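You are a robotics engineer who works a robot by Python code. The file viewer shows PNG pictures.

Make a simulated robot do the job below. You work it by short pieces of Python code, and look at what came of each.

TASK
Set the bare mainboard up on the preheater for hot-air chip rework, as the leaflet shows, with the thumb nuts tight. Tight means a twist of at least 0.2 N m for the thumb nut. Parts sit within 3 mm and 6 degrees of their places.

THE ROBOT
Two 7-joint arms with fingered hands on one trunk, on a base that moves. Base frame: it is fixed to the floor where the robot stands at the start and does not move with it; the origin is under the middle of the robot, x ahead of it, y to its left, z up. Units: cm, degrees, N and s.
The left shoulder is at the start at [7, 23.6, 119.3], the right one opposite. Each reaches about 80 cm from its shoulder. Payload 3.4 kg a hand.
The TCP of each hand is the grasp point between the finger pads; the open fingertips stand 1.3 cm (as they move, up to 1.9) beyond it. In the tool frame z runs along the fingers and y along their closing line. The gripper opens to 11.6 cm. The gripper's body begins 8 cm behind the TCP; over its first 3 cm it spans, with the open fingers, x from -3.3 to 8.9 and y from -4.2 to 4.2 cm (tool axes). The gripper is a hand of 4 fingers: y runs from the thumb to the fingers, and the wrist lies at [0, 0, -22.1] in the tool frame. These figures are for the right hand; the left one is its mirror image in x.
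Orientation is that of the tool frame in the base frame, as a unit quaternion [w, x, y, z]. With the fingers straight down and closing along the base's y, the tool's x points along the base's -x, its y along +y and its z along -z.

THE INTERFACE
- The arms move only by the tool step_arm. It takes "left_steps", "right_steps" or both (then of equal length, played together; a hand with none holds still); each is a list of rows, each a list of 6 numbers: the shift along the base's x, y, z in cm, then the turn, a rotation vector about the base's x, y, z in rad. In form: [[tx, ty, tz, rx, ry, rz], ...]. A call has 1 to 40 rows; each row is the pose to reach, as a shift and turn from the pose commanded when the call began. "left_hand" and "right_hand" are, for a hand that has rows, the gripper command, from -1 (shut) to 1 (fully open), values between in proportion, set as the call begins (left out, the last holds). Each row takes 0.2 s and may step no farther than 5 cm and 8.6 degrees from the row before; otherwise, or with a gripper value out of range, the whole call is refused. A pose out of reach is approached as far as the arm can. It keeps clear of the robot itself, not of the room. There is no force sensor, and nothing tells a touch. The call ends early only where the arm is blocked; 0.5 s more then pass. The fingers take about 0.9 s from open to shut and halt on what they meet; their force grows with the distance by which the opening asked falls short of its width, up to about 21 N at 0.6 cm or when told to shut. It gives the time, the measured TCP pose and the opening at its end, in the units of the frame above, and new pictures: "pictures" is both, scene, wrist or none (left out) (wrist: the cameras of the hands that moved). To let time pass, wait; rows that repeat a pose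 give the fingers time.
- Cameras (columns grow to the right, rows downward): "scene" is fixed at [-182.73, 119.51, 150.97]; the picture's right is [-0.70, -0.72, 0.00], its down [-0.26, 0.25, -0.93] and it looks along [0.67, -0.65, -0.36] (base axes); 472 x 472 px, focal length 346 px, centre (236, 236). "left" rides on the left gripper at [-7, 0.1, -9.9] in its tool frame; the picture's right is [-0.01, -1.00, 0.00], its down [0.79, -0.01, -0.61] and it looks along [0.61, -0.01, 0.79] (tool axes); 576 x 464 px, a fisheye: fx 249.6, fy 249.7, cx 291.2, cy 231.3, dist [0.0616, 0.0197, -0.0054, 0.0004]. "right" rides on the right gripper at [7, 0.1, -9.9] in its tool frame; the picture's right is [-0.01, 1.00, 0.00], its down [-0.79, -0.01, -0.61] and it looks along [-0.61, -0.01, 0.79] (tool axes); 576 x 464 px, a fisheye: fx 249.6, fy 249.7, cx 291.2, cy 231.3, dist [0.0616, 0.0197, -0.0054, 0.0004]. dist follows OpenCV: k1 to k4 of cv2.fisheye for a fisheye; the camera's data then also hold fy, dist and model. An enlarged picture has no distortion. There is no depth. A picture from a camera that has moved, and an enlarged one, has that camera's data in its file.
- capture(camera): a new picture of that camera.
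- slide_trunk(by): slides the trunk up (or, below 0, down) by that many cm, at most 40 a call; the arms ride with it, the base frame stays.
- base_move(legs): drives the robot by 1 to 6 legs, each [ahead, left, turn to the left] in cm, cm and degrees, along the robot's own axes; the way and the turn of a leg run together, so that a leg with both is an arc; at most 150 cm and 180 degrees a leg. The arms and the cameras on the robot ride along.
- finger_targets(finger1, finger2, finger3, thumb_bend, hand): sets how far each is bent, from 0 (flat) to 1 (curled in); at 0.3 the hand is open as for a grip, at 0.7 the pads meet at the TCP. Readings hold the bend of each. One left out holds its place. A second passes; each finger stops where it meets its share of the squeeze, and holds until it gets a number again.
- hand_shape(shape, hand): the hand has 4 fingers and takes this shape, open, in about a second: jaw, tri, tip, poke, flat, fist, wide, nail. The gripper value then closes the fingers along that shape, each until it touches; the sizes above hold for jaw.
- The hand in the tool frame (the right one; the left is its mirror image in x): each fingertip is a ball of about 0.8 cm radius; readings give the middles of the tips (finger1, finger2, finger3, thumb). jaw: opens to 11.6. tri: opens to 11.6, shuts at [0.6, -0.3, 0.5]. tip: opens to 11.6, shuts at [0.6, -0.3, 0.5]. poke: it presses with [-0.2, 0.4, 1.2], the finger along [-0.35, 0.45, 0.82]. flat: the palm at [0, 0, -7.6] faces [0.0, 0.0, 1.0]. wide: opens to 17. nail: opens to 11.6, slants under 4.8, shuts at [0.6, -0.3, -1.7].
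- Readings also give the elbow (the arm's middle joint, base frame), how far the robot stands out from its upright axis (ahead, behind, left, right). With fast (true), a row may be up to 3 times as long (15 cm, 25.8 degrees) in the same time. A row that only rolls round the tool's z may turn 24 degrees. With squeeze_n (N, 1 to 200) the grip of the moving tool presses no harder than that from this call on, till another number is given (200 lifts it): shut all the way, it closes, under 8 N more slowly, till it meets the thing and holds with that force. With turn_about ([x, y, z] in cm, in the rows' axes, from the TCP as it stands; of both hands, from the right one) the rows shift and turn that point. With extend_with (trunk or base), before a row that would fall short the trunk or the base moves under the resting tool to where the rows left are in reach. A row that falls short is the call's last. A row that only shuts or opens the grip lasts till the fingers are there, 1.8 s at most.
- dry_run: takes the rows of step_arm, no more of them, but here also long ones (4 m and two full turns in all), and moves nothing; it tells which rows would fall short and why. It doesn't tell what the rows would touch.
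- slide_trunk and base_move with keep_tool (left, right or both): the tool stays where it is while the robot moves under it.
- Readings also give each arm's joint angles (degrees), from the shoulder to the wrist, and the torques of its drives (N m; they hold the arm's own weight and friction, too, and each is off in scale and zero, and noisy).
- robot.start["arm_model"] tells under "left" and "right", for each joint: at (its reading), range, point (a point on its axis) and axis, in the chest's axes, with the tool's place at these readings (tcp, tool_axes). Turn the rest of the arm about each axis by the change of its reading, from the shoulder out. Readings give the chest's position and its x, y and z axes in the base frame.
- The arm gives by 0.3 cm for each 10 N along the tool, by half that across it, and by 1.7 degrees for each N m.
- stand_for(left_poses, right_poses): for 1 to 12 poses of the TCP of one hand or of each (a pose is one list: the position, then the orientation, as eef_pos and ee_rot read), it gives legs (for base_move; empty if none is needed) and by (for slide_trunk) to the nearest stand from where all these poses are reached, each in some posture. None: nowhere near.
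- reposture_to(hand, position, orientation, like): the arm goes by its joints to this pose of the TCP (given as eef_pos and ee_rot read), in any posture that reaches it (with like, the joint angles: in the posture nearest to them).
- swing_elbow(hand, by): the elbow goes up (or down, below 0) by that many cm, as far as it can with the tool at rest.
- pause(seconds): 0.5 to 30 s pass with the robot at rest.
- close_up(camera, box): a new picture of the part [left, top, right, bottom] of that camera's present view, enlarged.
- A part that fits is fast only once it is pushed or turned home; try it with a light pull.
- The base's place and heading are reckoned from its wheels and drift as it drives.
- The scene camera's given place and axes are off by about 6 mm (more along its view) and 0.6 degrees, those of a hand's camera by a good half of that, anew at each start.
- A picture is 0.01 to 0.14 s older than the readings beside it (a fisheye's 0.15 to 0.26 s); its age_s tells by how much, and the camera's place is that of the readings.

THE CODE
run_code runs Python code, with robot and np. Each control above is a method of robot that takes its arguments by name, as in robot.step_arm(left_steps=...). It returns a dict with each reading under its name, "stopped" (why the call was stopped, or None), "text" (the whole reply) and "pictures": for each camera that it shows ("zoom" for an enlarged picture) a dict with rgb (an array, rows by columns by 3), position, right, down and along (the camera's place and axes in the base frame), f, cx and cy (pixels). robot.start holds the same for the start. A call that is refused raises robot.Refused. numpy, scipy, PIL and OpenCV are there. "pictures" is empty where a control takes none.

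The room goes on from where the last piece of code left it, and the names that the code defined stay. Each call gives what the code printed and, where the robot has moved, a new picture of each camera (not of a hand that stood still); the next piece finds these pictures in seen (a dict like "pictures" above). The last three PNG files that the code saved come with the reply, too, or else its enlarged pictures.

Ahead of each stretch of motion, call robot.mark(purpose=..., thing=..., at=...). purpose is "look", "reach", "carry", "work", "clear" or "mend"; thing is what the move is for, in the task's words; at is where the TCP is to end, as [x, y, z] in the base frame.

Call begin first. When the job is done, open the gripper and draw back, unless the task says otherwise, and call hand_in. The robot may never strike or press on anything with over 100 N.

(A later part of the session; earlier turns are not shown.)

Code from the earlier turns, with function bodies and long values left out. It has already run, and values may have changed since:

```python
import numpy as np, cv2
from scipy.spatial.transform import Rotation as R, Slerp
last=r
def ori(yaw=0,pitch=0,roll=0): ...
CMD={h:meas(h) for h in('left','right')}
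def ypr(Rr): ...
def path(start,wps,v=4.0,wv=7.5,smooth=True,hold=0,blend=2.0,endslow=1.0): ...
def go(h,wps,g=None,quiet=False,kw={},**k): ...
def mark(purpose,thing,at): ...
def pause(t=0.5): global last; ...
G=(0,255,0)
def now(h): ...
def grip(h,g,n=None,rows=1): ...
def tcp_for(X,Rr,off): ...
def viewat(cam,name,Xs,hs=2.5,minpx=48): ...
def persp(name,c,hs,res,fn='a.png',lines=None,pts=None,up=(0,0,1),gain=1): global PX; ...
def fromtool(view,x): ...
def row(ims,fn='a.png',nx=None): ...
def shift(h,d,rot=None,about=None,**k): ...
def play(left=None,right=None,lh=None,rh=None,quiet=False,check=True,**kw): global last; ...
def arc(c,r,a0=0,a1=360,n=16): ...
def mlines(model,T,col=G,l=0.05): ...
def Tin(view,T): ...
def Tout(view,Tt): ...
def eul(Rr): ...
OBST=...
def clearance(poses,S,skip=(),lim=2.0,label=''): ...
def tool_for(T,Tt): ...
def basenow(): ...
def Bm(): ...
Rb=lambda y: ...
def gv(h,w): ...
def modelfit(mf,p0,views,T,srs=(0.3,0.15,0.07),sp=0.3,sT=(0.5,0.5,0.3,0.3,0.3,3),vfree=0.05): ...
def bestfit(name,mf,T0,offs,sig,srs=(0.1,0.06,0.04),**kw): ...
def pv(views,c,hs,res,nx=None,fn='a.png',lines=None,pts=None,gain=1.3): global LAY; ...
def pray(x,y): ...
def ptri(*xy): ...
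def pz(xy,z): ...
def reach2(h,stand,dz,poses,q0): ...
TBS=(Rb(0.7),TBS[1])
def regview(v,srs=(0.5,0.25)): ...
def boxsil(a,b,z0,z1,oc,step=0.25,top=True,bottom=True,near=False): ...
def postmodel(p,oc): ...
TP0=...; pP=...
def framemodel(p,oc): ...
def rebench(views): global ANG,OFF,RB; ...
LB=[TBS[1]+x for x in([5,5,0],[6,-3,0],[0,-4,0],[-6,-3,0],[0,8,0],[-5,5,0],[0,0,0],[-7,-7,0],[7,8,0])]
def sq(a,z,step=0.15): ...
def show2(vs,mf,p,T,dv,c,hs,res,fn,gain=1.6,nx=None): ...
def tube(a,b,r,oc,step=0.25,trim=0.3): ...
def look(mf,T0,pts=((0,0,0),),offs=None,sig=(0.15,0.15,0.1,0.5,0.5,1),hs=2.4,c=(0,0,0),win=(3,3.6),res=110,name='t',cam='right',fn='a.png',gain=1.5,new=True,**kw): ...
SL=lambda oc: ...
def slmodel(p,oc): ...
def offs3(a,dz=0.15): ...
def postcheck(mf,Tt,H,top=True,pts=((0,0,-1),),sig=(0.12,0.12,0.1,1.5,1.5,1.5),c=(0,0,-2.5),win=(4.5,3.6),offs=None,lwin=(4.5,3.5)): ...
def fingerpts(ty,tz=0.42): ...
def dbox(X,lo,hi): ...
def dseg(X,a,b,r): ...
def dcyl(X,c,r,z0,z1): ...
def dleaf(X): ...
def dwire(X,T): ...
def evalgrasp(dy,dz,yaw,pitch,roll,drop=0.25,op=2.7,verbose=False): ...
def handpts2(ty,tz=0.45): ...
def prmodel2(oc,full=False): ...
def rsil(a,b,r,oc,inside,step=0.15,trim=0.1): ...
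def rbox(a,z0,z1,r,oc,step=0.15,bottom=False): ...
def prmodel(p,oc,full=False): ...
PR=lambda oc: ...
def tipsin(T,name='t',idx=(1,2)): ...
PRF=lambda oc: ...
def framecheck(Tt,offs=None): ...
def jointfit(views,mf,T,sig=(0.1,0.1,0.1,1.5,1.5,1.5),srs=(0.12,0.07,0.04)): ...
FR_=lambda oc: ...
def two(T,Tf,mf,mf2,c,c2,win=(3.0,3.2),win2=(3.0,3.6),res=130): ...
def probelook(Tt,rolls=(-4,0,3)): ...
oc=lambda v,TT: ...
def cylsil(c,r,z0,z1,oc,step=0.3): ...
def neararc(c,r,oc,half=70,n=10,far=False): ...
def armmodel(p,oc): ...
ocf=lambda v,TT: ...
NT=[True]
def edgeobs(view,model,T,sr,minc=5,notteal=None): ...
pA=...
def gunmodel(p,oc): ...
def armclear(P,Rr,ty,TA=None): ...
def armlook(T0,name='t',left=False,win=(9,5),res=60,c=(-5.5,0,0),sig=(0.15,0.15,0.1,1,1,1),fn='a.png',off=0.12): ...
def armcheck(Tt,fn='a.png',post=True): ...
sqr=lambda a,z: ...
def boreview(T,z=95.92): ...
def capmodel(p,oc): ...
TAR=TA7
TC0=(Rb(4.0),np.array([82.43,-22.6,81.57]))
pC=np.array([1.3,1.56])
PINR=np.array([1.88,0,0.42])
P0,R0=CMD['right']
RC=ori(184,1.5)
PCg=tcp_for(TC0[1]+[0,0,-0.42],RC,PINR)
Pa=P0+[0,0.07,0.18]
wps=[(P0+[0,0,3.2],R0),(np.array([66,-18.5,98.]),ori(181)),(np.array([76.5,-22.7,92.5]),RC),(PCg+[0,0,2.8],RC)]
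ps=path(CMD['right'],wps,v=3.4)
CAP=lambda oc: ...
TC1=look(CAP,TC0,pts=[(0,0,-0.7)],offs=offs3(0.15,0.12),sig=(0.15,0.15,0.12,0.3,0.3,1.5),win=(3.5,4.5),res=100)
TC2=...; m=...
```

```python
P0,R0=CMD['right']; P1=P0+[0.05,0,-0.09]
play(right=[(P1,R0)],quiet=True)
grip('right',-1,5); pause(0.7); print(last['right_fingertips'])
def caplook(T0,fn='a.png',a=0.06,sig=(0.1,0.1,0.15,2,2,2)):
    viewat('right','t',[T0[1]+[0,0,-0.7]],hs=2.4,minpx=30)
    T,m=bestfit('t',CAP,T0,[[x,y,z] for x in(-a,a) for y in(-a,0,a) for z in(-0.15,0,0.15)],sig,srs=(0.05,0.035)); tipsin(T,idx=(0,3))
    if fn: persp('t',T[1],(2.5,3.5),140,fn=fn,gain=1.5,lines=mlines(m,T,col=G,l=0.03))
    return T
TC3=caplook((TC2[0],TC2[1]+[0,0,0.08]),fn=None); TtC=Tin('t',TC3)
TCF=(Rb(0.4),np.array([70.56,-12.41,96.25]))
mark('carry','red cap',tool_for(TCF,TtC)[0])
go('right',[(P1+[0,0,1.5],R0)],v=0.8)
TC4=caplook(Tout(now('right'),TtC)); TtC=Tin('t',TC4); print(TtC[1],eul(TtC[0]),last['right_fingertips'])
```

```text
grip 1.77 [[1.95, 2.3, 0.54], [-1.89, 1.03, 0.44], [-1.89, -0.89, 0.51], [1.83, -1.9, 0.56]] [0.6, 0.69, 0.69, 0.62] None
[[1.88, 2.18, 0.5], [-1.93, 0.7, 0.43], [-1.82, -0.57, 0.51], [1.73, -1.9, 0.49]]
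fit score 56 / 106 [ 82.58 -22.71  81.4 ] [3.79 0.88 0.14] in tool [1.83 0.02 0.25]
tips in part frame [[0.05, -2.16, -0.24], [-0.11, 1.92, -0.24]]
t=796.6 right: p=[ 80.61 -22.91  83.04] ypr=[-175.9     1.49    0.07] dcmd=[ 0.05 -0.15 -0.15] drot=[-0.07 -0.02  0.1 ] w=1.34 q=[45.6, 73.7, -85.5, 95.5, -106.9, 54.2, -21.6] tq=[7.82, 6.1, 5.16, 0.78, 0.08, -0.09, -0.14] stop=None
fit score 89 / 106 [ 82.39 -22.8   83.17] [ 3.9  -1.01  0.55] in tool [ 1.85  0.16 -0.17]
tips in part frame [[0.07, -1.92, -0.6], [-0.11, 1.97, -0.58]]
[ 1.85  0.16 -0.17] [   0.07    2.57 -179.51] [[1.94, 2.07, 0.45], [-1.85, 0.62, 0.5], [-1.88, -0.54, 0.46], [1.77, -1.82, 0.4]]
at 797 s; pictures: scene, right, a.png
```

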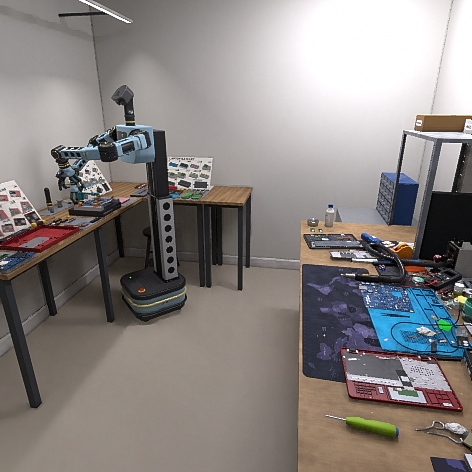

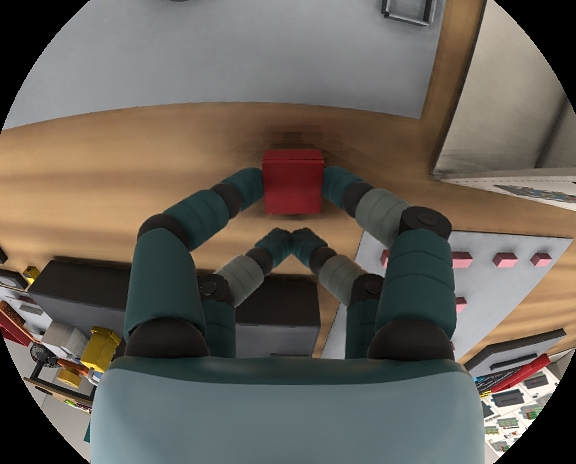

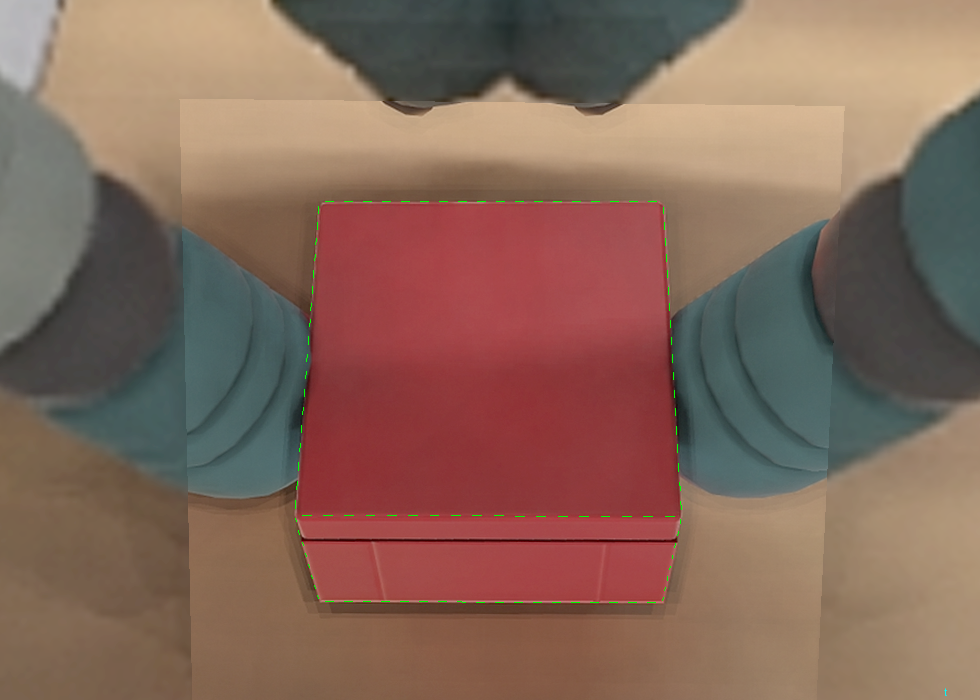

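```python
TtC=(R.from_euler('ZYX',[0.05,2.0,-179.7],degrees=True),TtC[1])
Th=(Rb(0.4),np.array([70.56,-12.41,95.92+0.75+1.56])); Ph,Rh=tool_for(Th,TtC); print(Ph,ypr(Rh))
P0,R0=CMD['right']
wps=[(P0+[-1,0.5,6],R0),(np.array([73.5,-17,98.5]),Rh),(Ph+[0.6,-0.5,1.2],Rh),(Ph,Rh)]
ps=path(CMD['right'],wps,v=3.4)
CP=np.array([[x,y,z,0.02] for x in(-1.3,0,1.3) for y in(-1.3,0,1.3) for z in(0,-1.56)]); CPt=np.c_[TtC[0].apply(CP[:,:3])+TtC[1],CP[:,3]]
OBST.pop('cap',None); clearance(ps,CPt,skip=('table',),lim=3); clearance(ps,handpts2([2,0.6,-0.6,-2]),skip=('table',),lim=3)
play(right=ps)
def capcheck(Tt):
    T0=Tout(now('right'),Tt)
    viewat('right','t',[T0[1]+[0,0,-0.7],TP0[1]+[0,0,-1.5],TP0[1]+[0,0,-5],TP0[1]+[0,0,-9]]+[TBS[1]+x for x in([5,5,0],[6,-3,0],[5,-7,0],[0,8,0],[0,-8,0],[7,8,0],[6,-8,0],[-5,5,0],[-5,-5,0])],hs=2.3,minpx=28); regview('t')
    viewat('left','tl',[T0[1]+[0,0,-0.7],TP0[1]+[0,0,-1.5],TP0[1]+[0,0,-5]]+LB[:6],hs=2.6,minpx=24); regview('tl')
    T,m=bestfit('t',CAP,Tout('t',Tt),[[x,y,z] for x in(-0.05,0.05) for y in(-0.05,0.05) for z in(-0.1,0.1)],(0.1,0.1,0.15,2,2,2),srs=(0.05,0.035))
    T=jointfit(['t','tl'],CAP,T,srs=(0.1,0.06,0.04))
    print('>>> bottom rel post',T[1]+T[0].apply([0,0,-pC[1]])-TP0[1],eul(TP0[0].inv()*T[0]))
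    PM=lambda oc:postmodel([pP[0],pP[1],pP[2],2.5],oc)
    NT[0]=False
    row([persp(v,T[1]+[0,0,-2.2],(3.6,3.0),140,fn=None,gain=1.3,lines=mlines(CAP(ocf(v,T)),T,col=(0,255,255),l=0.03)+mlines(PM(ocf(v,TP0)),TP0,l=0.03)+mlines(slmodel(pA,ocf(v,TAR)),TAR,col=(255,0,0),l=0.03)) for v in('t','tl')])
    NT[0]=True
    return T
TC5=capcheck(TtC)
```

```text
[ 68.71 -12.27  98.13] [-179.56    2.      0.3 ]
 clearances (cm,row): {'post': (0.7, 9)}
 clearances (cm,row): {'post': (1.15, 9)}
t=799.2 right: p=[ 68.77 -12.58  97.95] ypr=[-179.42    2.03    0.31] dcmd=[ 0.07 -0.31 -0.18] drot=[-0.01  0.03  0.14] w=1.34 q=[55.9, 69.2, -75.1, 125.8, -107.7, 82.9, 11.3] tq=[8.03, 3.43, 4.87, 1.04, 0.01, -0.18, -0.04] stop=None
objfit 6/6 rms 0.003
t offset [-0.07  0.05 -0.05] [ 0.84  0.01 -0.07]
objfit 21/21 rms 0.013
tl offset [ 0.07 -0.01  0.04] [ 0.69  0.02 -0.02]
fit score 83 / 106 [ 70.64 -12.45  98.09] [0.55 0.21 0.25] in tool [ 1.85  0.15 -0.16]
joint [-0.05 -0.01 -0.09 -0.42  0.63 -0.01] [(68, 93), (61, 102)]
>>> bottom rel post [ 0.01 -0.05  0.52] [ 0.12  0.83 -0.23]
at 799 s; pictures: scene, right, a.png
```

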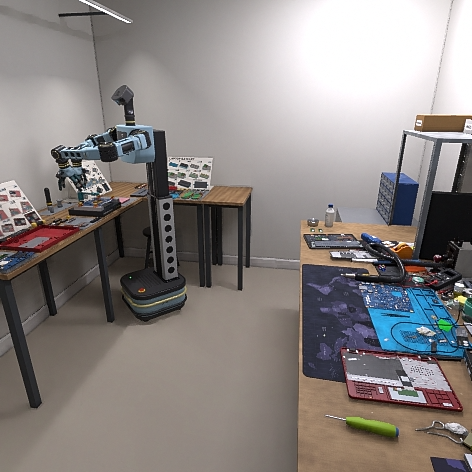

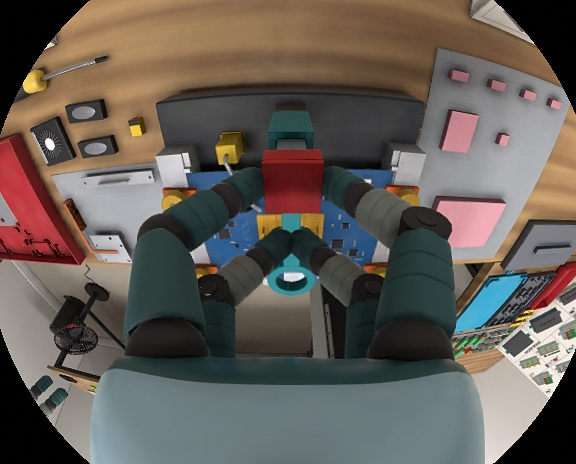

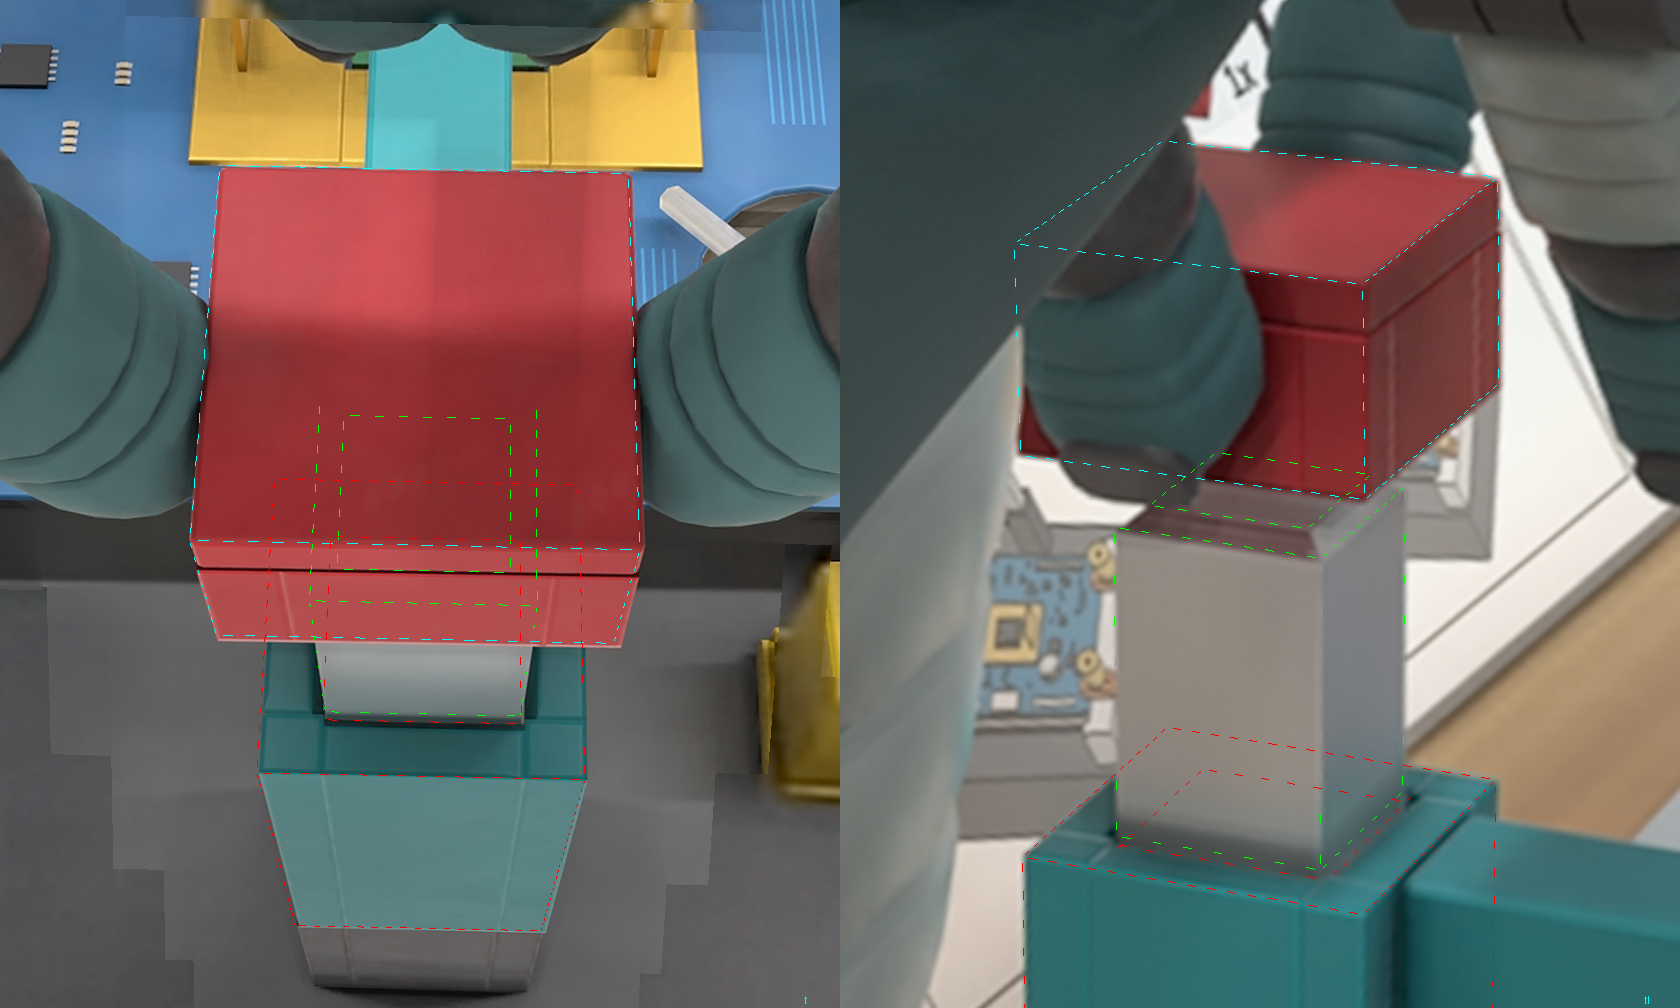

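```python
TtC=Tin('t',TC5)
go('right',[shift('right',[0,0.04,-0.4]),shift('right',[0,0.04,-1.72])],v=0.5,blend=0.2)
TC6=capcheck(TtC); print(TC6[1],last['right_fingertips'])
```

```text
t=800.8 right: p=[ 68.75 -12.44  96.26] ypr=[-179.42    2.03    0.31] dcmd=[ 0.04 -0.22 -0.15] drot=[-0.01  0.03  0.14] w=1.28 q=[56.9, 68.6, -79.0, 124.2, -109.2, 80.2, 11.3] tq=[8.14, 3.45, 5.43, 1.77, -0.02, -0.42, -0.13] stop=None
objfit 6/6 rms 0.002
t offset [ 0.12 -0.12 -0.07] [ 0.81 -0.15 -0.15]
objfit 22/22 rms 0.013
tl offset [ 0.07 -0.    0.04] [ 0.68  0.   -0.03]
fit score 80 / 106 [ 70.6  -12.37  96.58] [ 0.25 -1.55 -0.38] in tool [ 1.84  0.16 -0.23]
joint [-0.05  0.01 -0.1  -0.19  1.09  0.04] [(50, 84), (72, 100)]
>>> bottom rel post [-0.    0.03 -1.  ] [-0.11 -0.48 -0.64]
[ 70.55 -12.36  96.48] [[1.93, 1.91, 0.31], [-1.95, 0.47, 0.55], [-1.92, -0.41, 0.42], [1.82, -1.63, 0.36]]
at 801 s; pictures: scene, right, a.png
```

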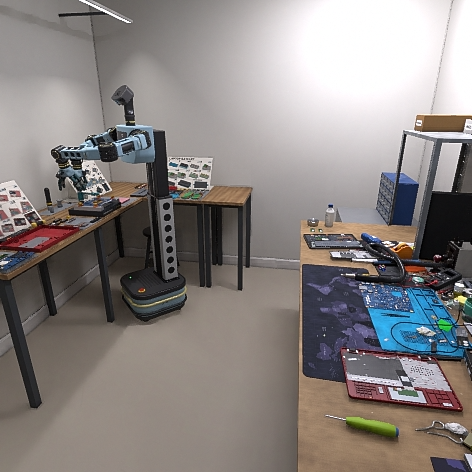

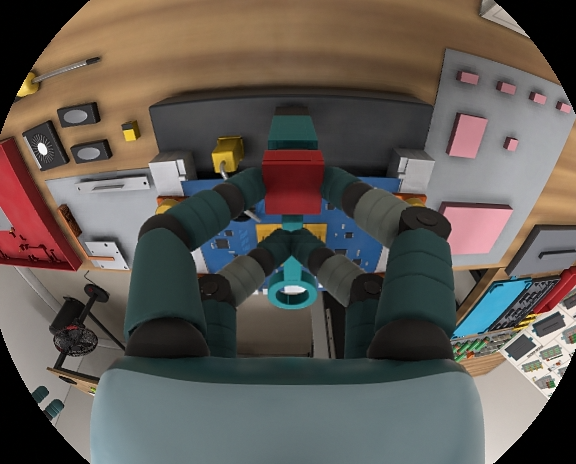

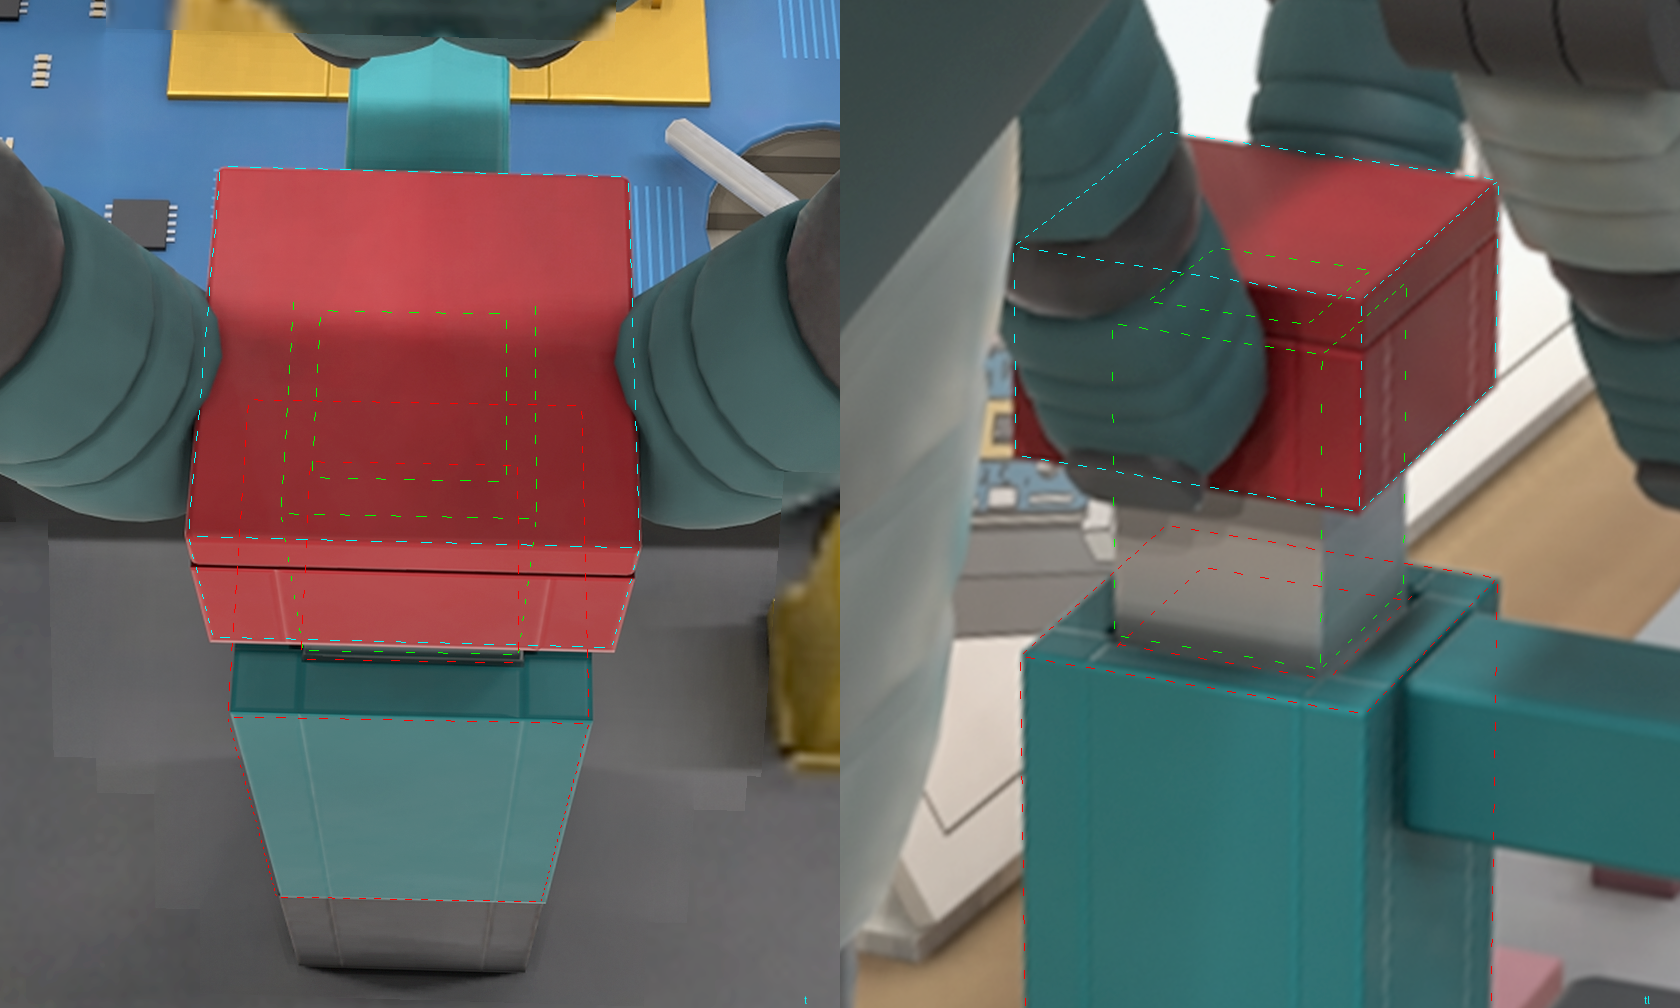

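```python
TtC=Tin('t',TC6)
mark('work','red cap',CMD['right'][0]+[0,0,-0.35])
go('right',[shift('right',[0,-0.03,-0.38])],v=0.3)
TC7=capcheck((TtC[0],TtC[1]+[0,0,-0.05])); print(TC7[1],last['right_fingertips'])
```

```text
t=801.7 right: p=[ 68.82 -12.44  96.15] ypr=[-179.32    1.95    0.45] dcmd=[ 0.12 -0.19  0.12] drot=[-0.15 -0.05  0.25] w=1.29 q=[56.7, 68.5, -79.1, 124.2, -109.6, 80.0, 11.4] tq=[6.97, 2.67, 4.21, 0.75, 0.18, -0.35, -0.18] stop=None
objfit 6/6 rms 0.004
t offset [-0.04 -0.06  0.02] [ 0.83 -0.1  -0.1 ]
objfit 22/22 rms 0.014
tl offset [ 0.06 -0.01  0.03] [ 0.68  0.01 -0.02]
fit score 80 / 106 [ 70.6  -12.4   96.38] [ 0.26 -0.67  0.05] in tool [ 1.86  0.16 -0.3 ]
joint [-0.05  0.   -0.1  -0.48  1.    0.15] [(59, 88), (74, 101)]
>>> bottom rel post [-0.02  0.   -1.19] [ 0.    0.32 -0.5 ]
[ 70.55 -12.4   96.29] [[1.93, 1.91, 0.31], [-1.95, 0.47, 0.55], [-1.92, -0.41, 0.42], [1.82, -1.63, 0.36]]
at 802 s; pictures: scene, a.png
```

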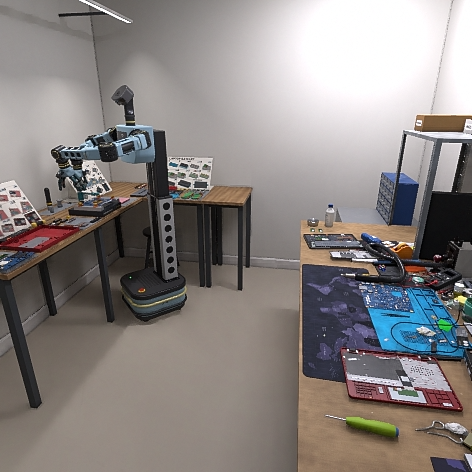

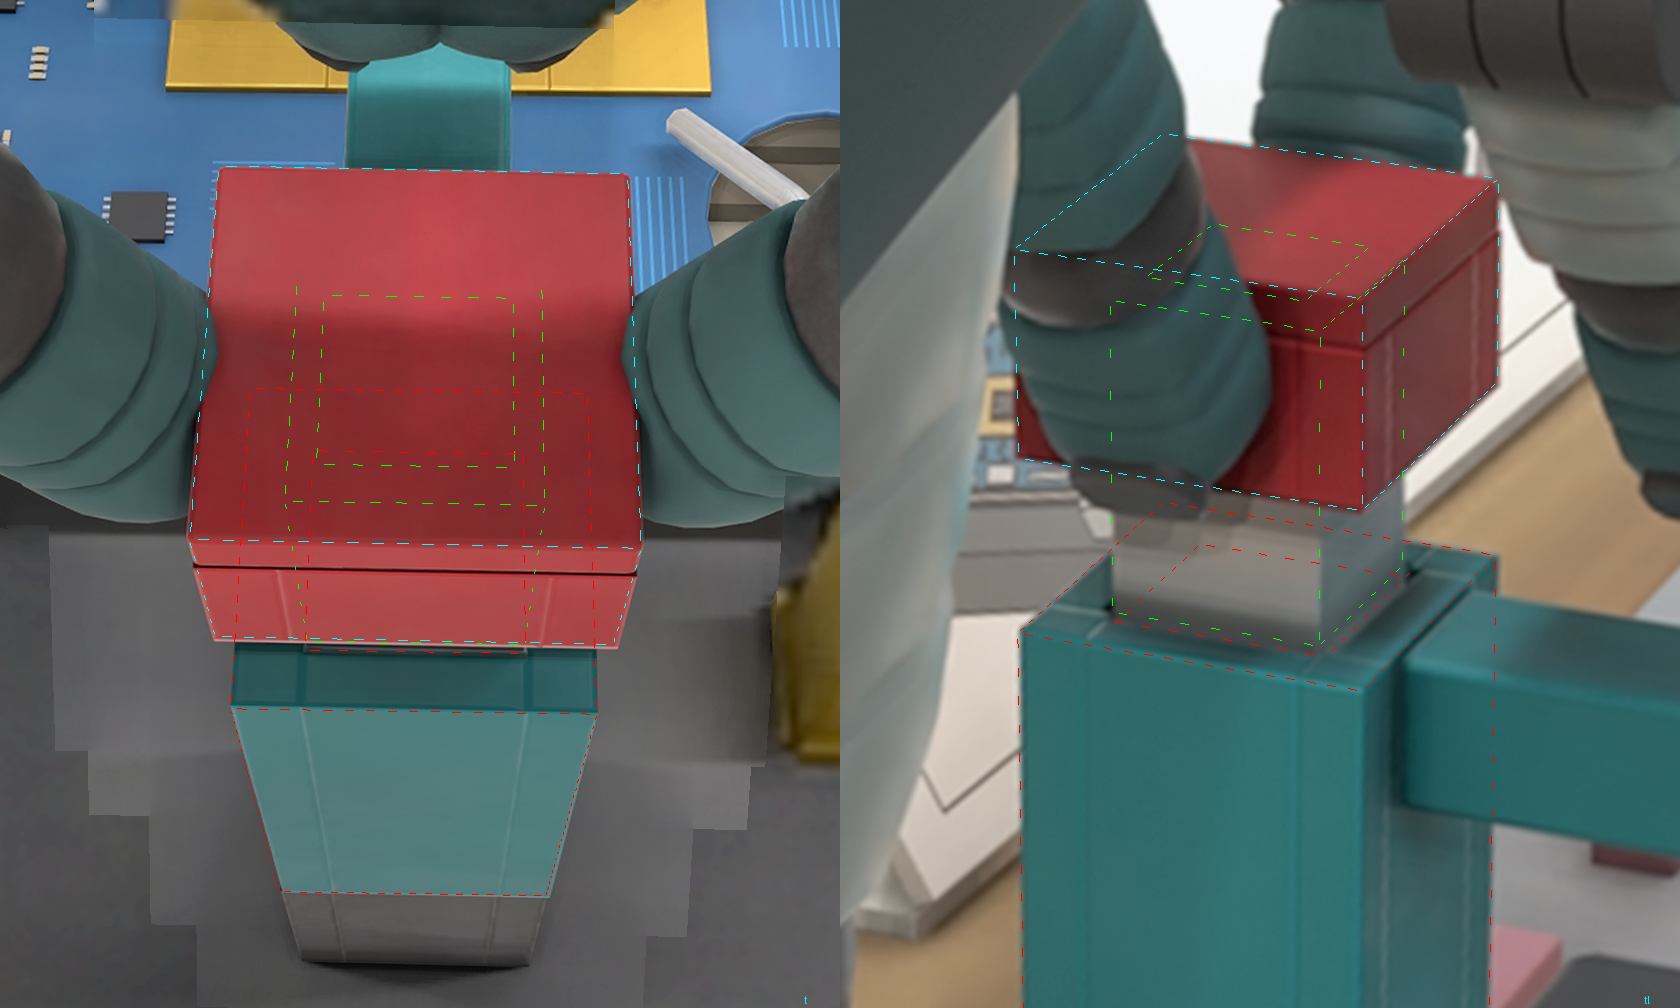

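```python
TCR=TC7
pv(['R28','R27','R29','R30','R3','R24'],[92.25,-17.2,83.5],(4.2,3.2),85,nx=3)
```

```text
at 802 s; pictures: a.png
```

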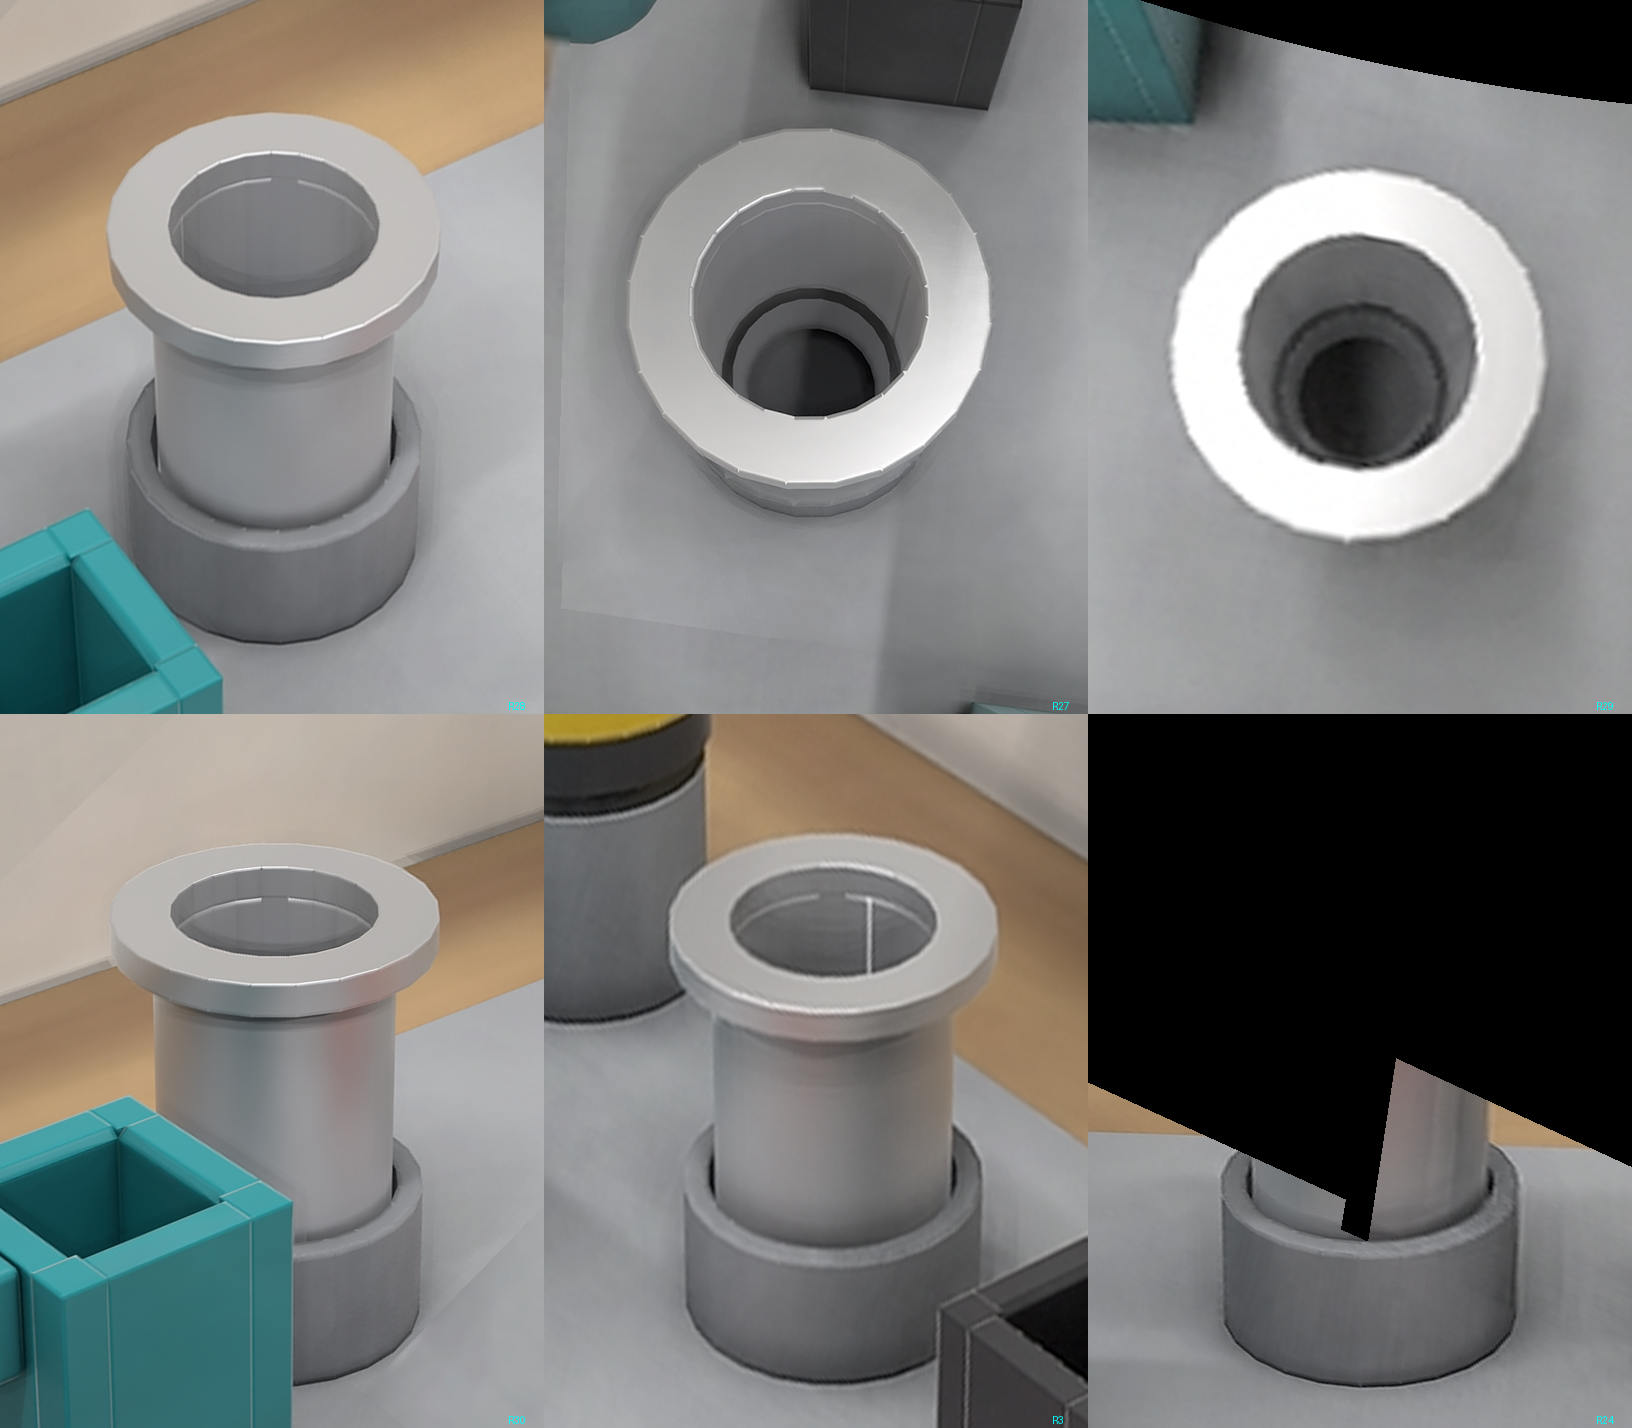

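```python
def nozmodel(p,oc,vis=3.3):
    rf,tf,rb,ri=p[:4]
    m=arc([0,0,0],rf,0,360,28)+arc([0,0,0],ri,0,360,20)
    if np.hypot(*oc[:2])>rf*1.5:
        m+=neararc([0,0,-tf],rf,oc,60,10); el=oc[2]/np.hypot(*oc[:2]); z0=-min(tf+1.3*el,2.5)
        m+=cylsil([0,0],rb,z0,-vis,oc,0.3)
    return m
pN=np.array([1.85,0.4,1.39,1.17])
pN,TN0,dv=modelfit(nozmodel,pN,['R28','R27','R29','R30','R3'],(R.identity(),np.array([92.25,-17.22,85.7])),srs=(0.15,0.08,0.05,0.04),sp=0.08,sT=(0.2,0.2,0.15,0.5,0.5,0.01))
pv(['R28','R27','R30'],[92.25,-17.2,83.5],(4.2,3.2),85,nx=3,lines=lambda v:mlines(nozmodel(pN,ocf(v,TN0)),TN0,col=(255,0,0)))
RN=ori(92); PN=TN0[1]+[0,0,0.42-0.3]
RING=TAR[1]+TAR[0].apply([-pA[3],0,0]); print(RING)
reach2('right',basenow(),0,[('hover',PN+[0,0,3],RN),('pick',PN,RN),('mid',np.array([75,-20,100]),RN),('over',RING+[0,0,6.4],ori(90)),('seat',RING+[0,0,1],ori(90))],last['right_joint angles'])
```

```text
p [1.88 0.4  1.41 1.19] T [ 92.32 -17.33  85.55] [ 0.   -0.24 -0.18] inl [(66, 66), (52, 58), (48, 48), (70, 70), (68, 70)] dv [[0.01, 0.06, -0.02], [0.01, -0.04, -0.01], [-0.08, -0.05, -0.02], [0.0, 0.03, -0.02], [0.06, -0.01, 0.05]]
[ 58.36 -12.56  93.35]
   hover [53, 59, -73, 67, -102, 69, 52] 0.0
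   pick [51, 55, -73, 62, -102, 66, 50] 0.0
   mid [53, 87, -71, 126, -102, 77, 84] 0.0
   over [53, 61, -76, 141, -116, 92, 124] 0.0
   seat [48, 59, -82, 136, -125, 86, 122] 0.0
at 802 s; pictures: a.png
```

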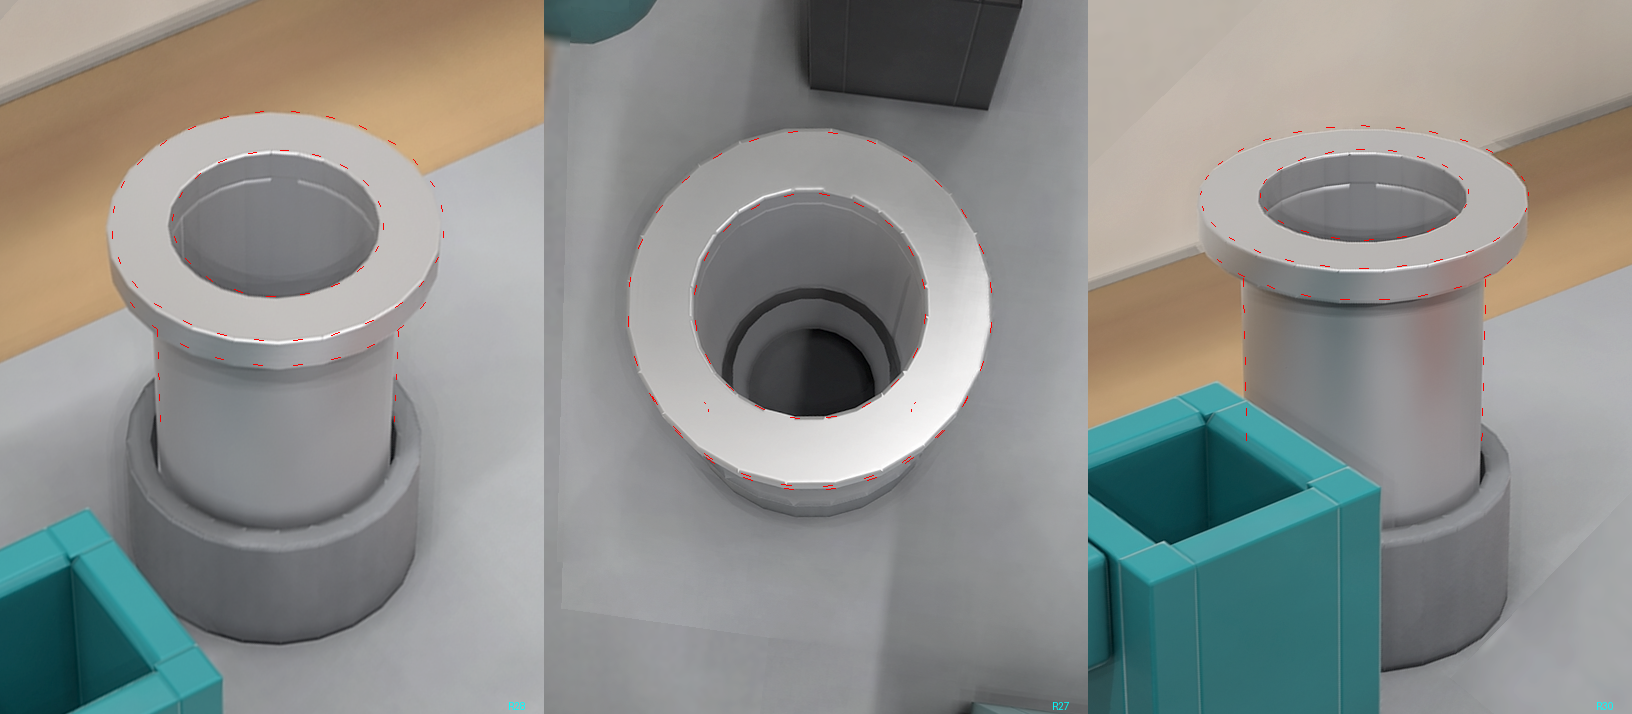

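```python
TN0=(R.identity(),TN0[1]); OBST['capP']=([69.25,-13.72,94.7],[71.87,-11.1,96.3]); OBST['nozzle']=([90.4,-19.25,80],[94.25,-15.4,85.6])
P0,R0=CMD['right']
RN=ori(92); PN=TN0[1]+[0,0,0.42-0.3]
Pa=P0+[0,0,0.25]
wps=[(P0+[0,0,3.0],R0),(np.array([76,-15,99.5]),ori(155)),(np.array([88,-18,95.]),ori(105)),(PN+[0,0,2.8],RN)]
ps=path((Pa,R0),wps,v=3.6,wv=8)
S=handpts2([2.7,2.7,-2.7,-2.7]); clearance(ps,S,lim=2.5); print([round(float((dleaf(r.apply(S[:,:3])+p)-S[:,3]).min()),1) for p,r in ps])
mark('clear','red cap',P0+[0,0,3])
play(right=[(Pa,R0)]*4,rh=gv('right',3.8)); print(last['right_fingertips'])
mark('reach','nozzle',PN)
play(right=ps)
NOZ=lambda oc:nozmodel(pN,oc)
def nozlook(T0,fn='a.png',a=0.12,dz=0.15,sig=(0.12,0.12,0.15,0.5,0.5,0.01),srs=(0.07,0.045,0.035),idx=(0,1,2,3)):
    viewat('right','t',[T0[1],T0[1]-[0,0,3.5]],hs=2.6,minpx=30)
    T,m=bestfit('t',NOZ,T0,[[x,y,z] for x in(-a,0,a) for y in(-a,0,a) for z in(-dz,0,dz)],sig,srs=srs); tipsin(T,idx=idx)
    if fn: persp('t',T[1]-[0,0,1],(3.8,4.5),100,fn=fn,gain=1.2,lines=mlines(m,T,col=(255,0,0),l=0.04))
    return T
TN1=nozlook(TN0); print(TN1[1]-TN0[1])
```

```text
clearances (cm,row): {'post': (1.04, 0), 'capP': (0.45, 0), 'nozzle': (1.7, 14)}
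[23.6, 23.6, 22.2, 20.1, 18.0, 16.1, 14.3, 12.6, 10.9, 9.2, 7.7, 6.3, 5.4, 5.3, 5.3]
t=802.8 right: p=[ 68.83 -12.43  96.19] ypr=[-179.32    1.95    0.45] dcmd=[ 0.13 -0.17 -0.09] drot=[-0.15 -0.05  0.25] w=3.8 q=[56.7, 68.5, -79.1, 124.1, -109.4, 80.1, 11.3] tq=[8.11, 4.12, 5.23, 1.32, 0.05, -0.14, -0.08] stop=None
[[1.85, 2.85, 0.46], [-1.88, 2.69, 0.46], [-1.93, -2.57, 0.46], [1.79, -2.7, 0.56]]
t=807.0 right: p=[ 92.46 -17.39  88.27] ypr=[92.38  0.05  0.41] dcmd=[ 0.14 -0.05 -0.2 ] drot=[0.04 0.41 0.38] w=3.75 q=[52.6, 59.3, -72.2, 67.6, -101.4, 69.3, 51.0] tq=[11.71, 5.33, 5.41, 0.16, -0.04, -0.04, -0.13] stop=None
fit score 33 / 62 [ 92.33 -17.25  85.57] [ 0.   -0.14 -0.12] in tool [0.08 0.02 2.7 ]
tips in part frame [[-2.52, -1.94, 2.23], [-2.72, 1.84, 2.27], [2.67, 2.07, 2.14], [2.81, -1.61, 2.11]]
[0.01 0.08 0.02]
at 807 s; pictures: scene, right, a.png
```

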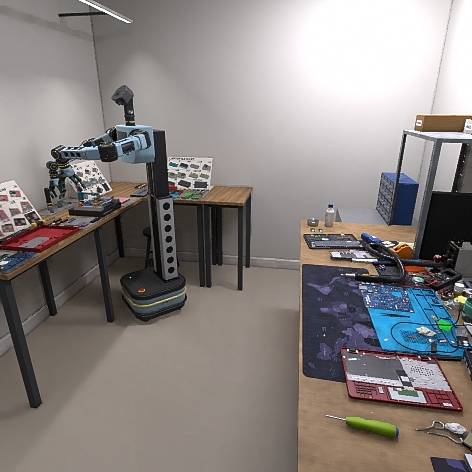

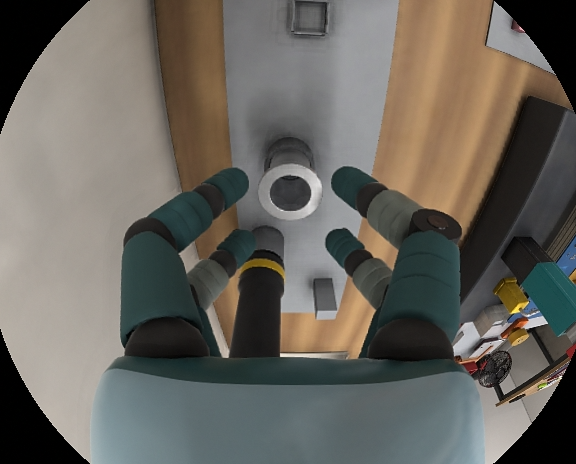

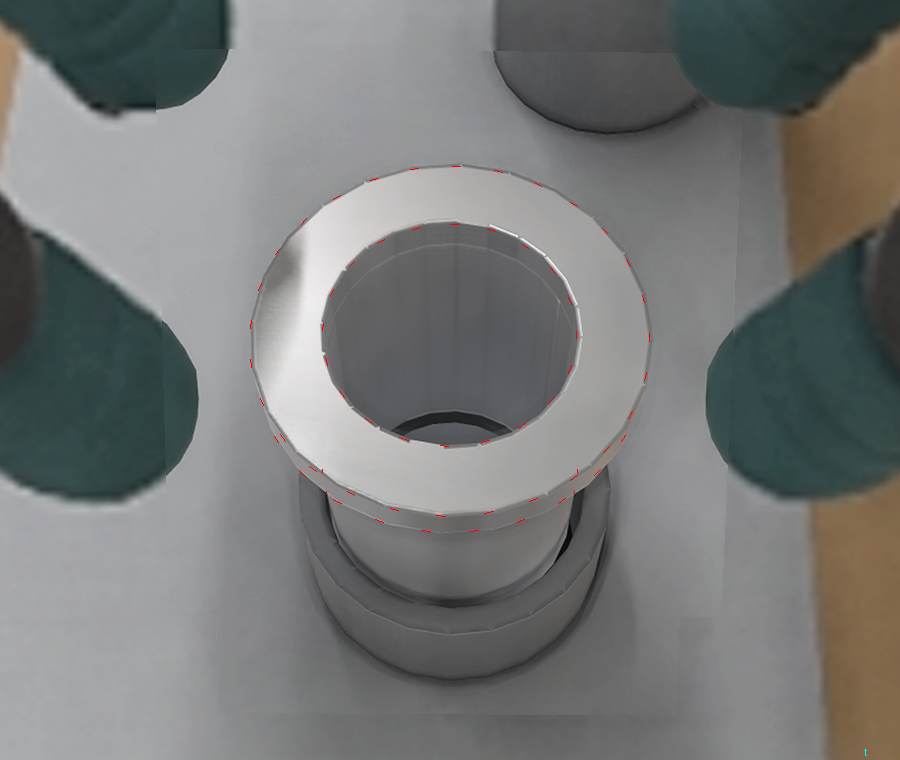

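```python
go('right',[shift('right',[-0.04,-0.08,-2.5])],v=1.5)
TN2=nozlook(TN1,a=0.08,dz=0.12); print(TN2[1]-TN1[1])
viewat('left','tl',[TN0[1],TN0[1]-[0,0,3]]+LB[:6],hs=3,minpx=16); regview('tl')
persp('tl',TN0[1]-[0,0,0.5],(3.5,5),90,fn='b.png',gain=1.2,lines=mlines(NOZ(ocf('tl',TN0)),TN0,col=(255,0,0),l=0.04),pts=list(fromtool('t',np.array(last['right_fingertips']))+TN0[1]-TN2[1]))
```

```text
t=808.1 right: p=[ 92.39 -17.49  85.93] ypr=[92.38  0.05  0.41] dcmd=[ 0.11 -0.07 -0.04] drot=[0.04 0.41 0.38] w=3.75 q=[50.9, 56.6, -72.6, 63.2, -101.5, 66.5, 49.3] tq=[10.65, 5.75, 5.34, 0.48, -0.05, -0.18, -0.1] stop=None
fit score 37 / 64 [ 92.35 -17.44  85.35] [ 0.   -0.03 -0.13] in tool [0.06 0.02 0.6 ]
tips in part frame [[-2.55, -1.95, 0.12], [-2.75, 1.83, 0.17], [2.65, 2.06, 0.05], [2.78, -1.62, 0.01]]
[ 0.02 -0.19 -0.22]
objfit 22/22 rms 0.013
tl offset [ 0.06 -0.02  0.05] [ 0.67  0.01 -0.01]
at 808 s; pictures: scene, right, a.png, b.png
```

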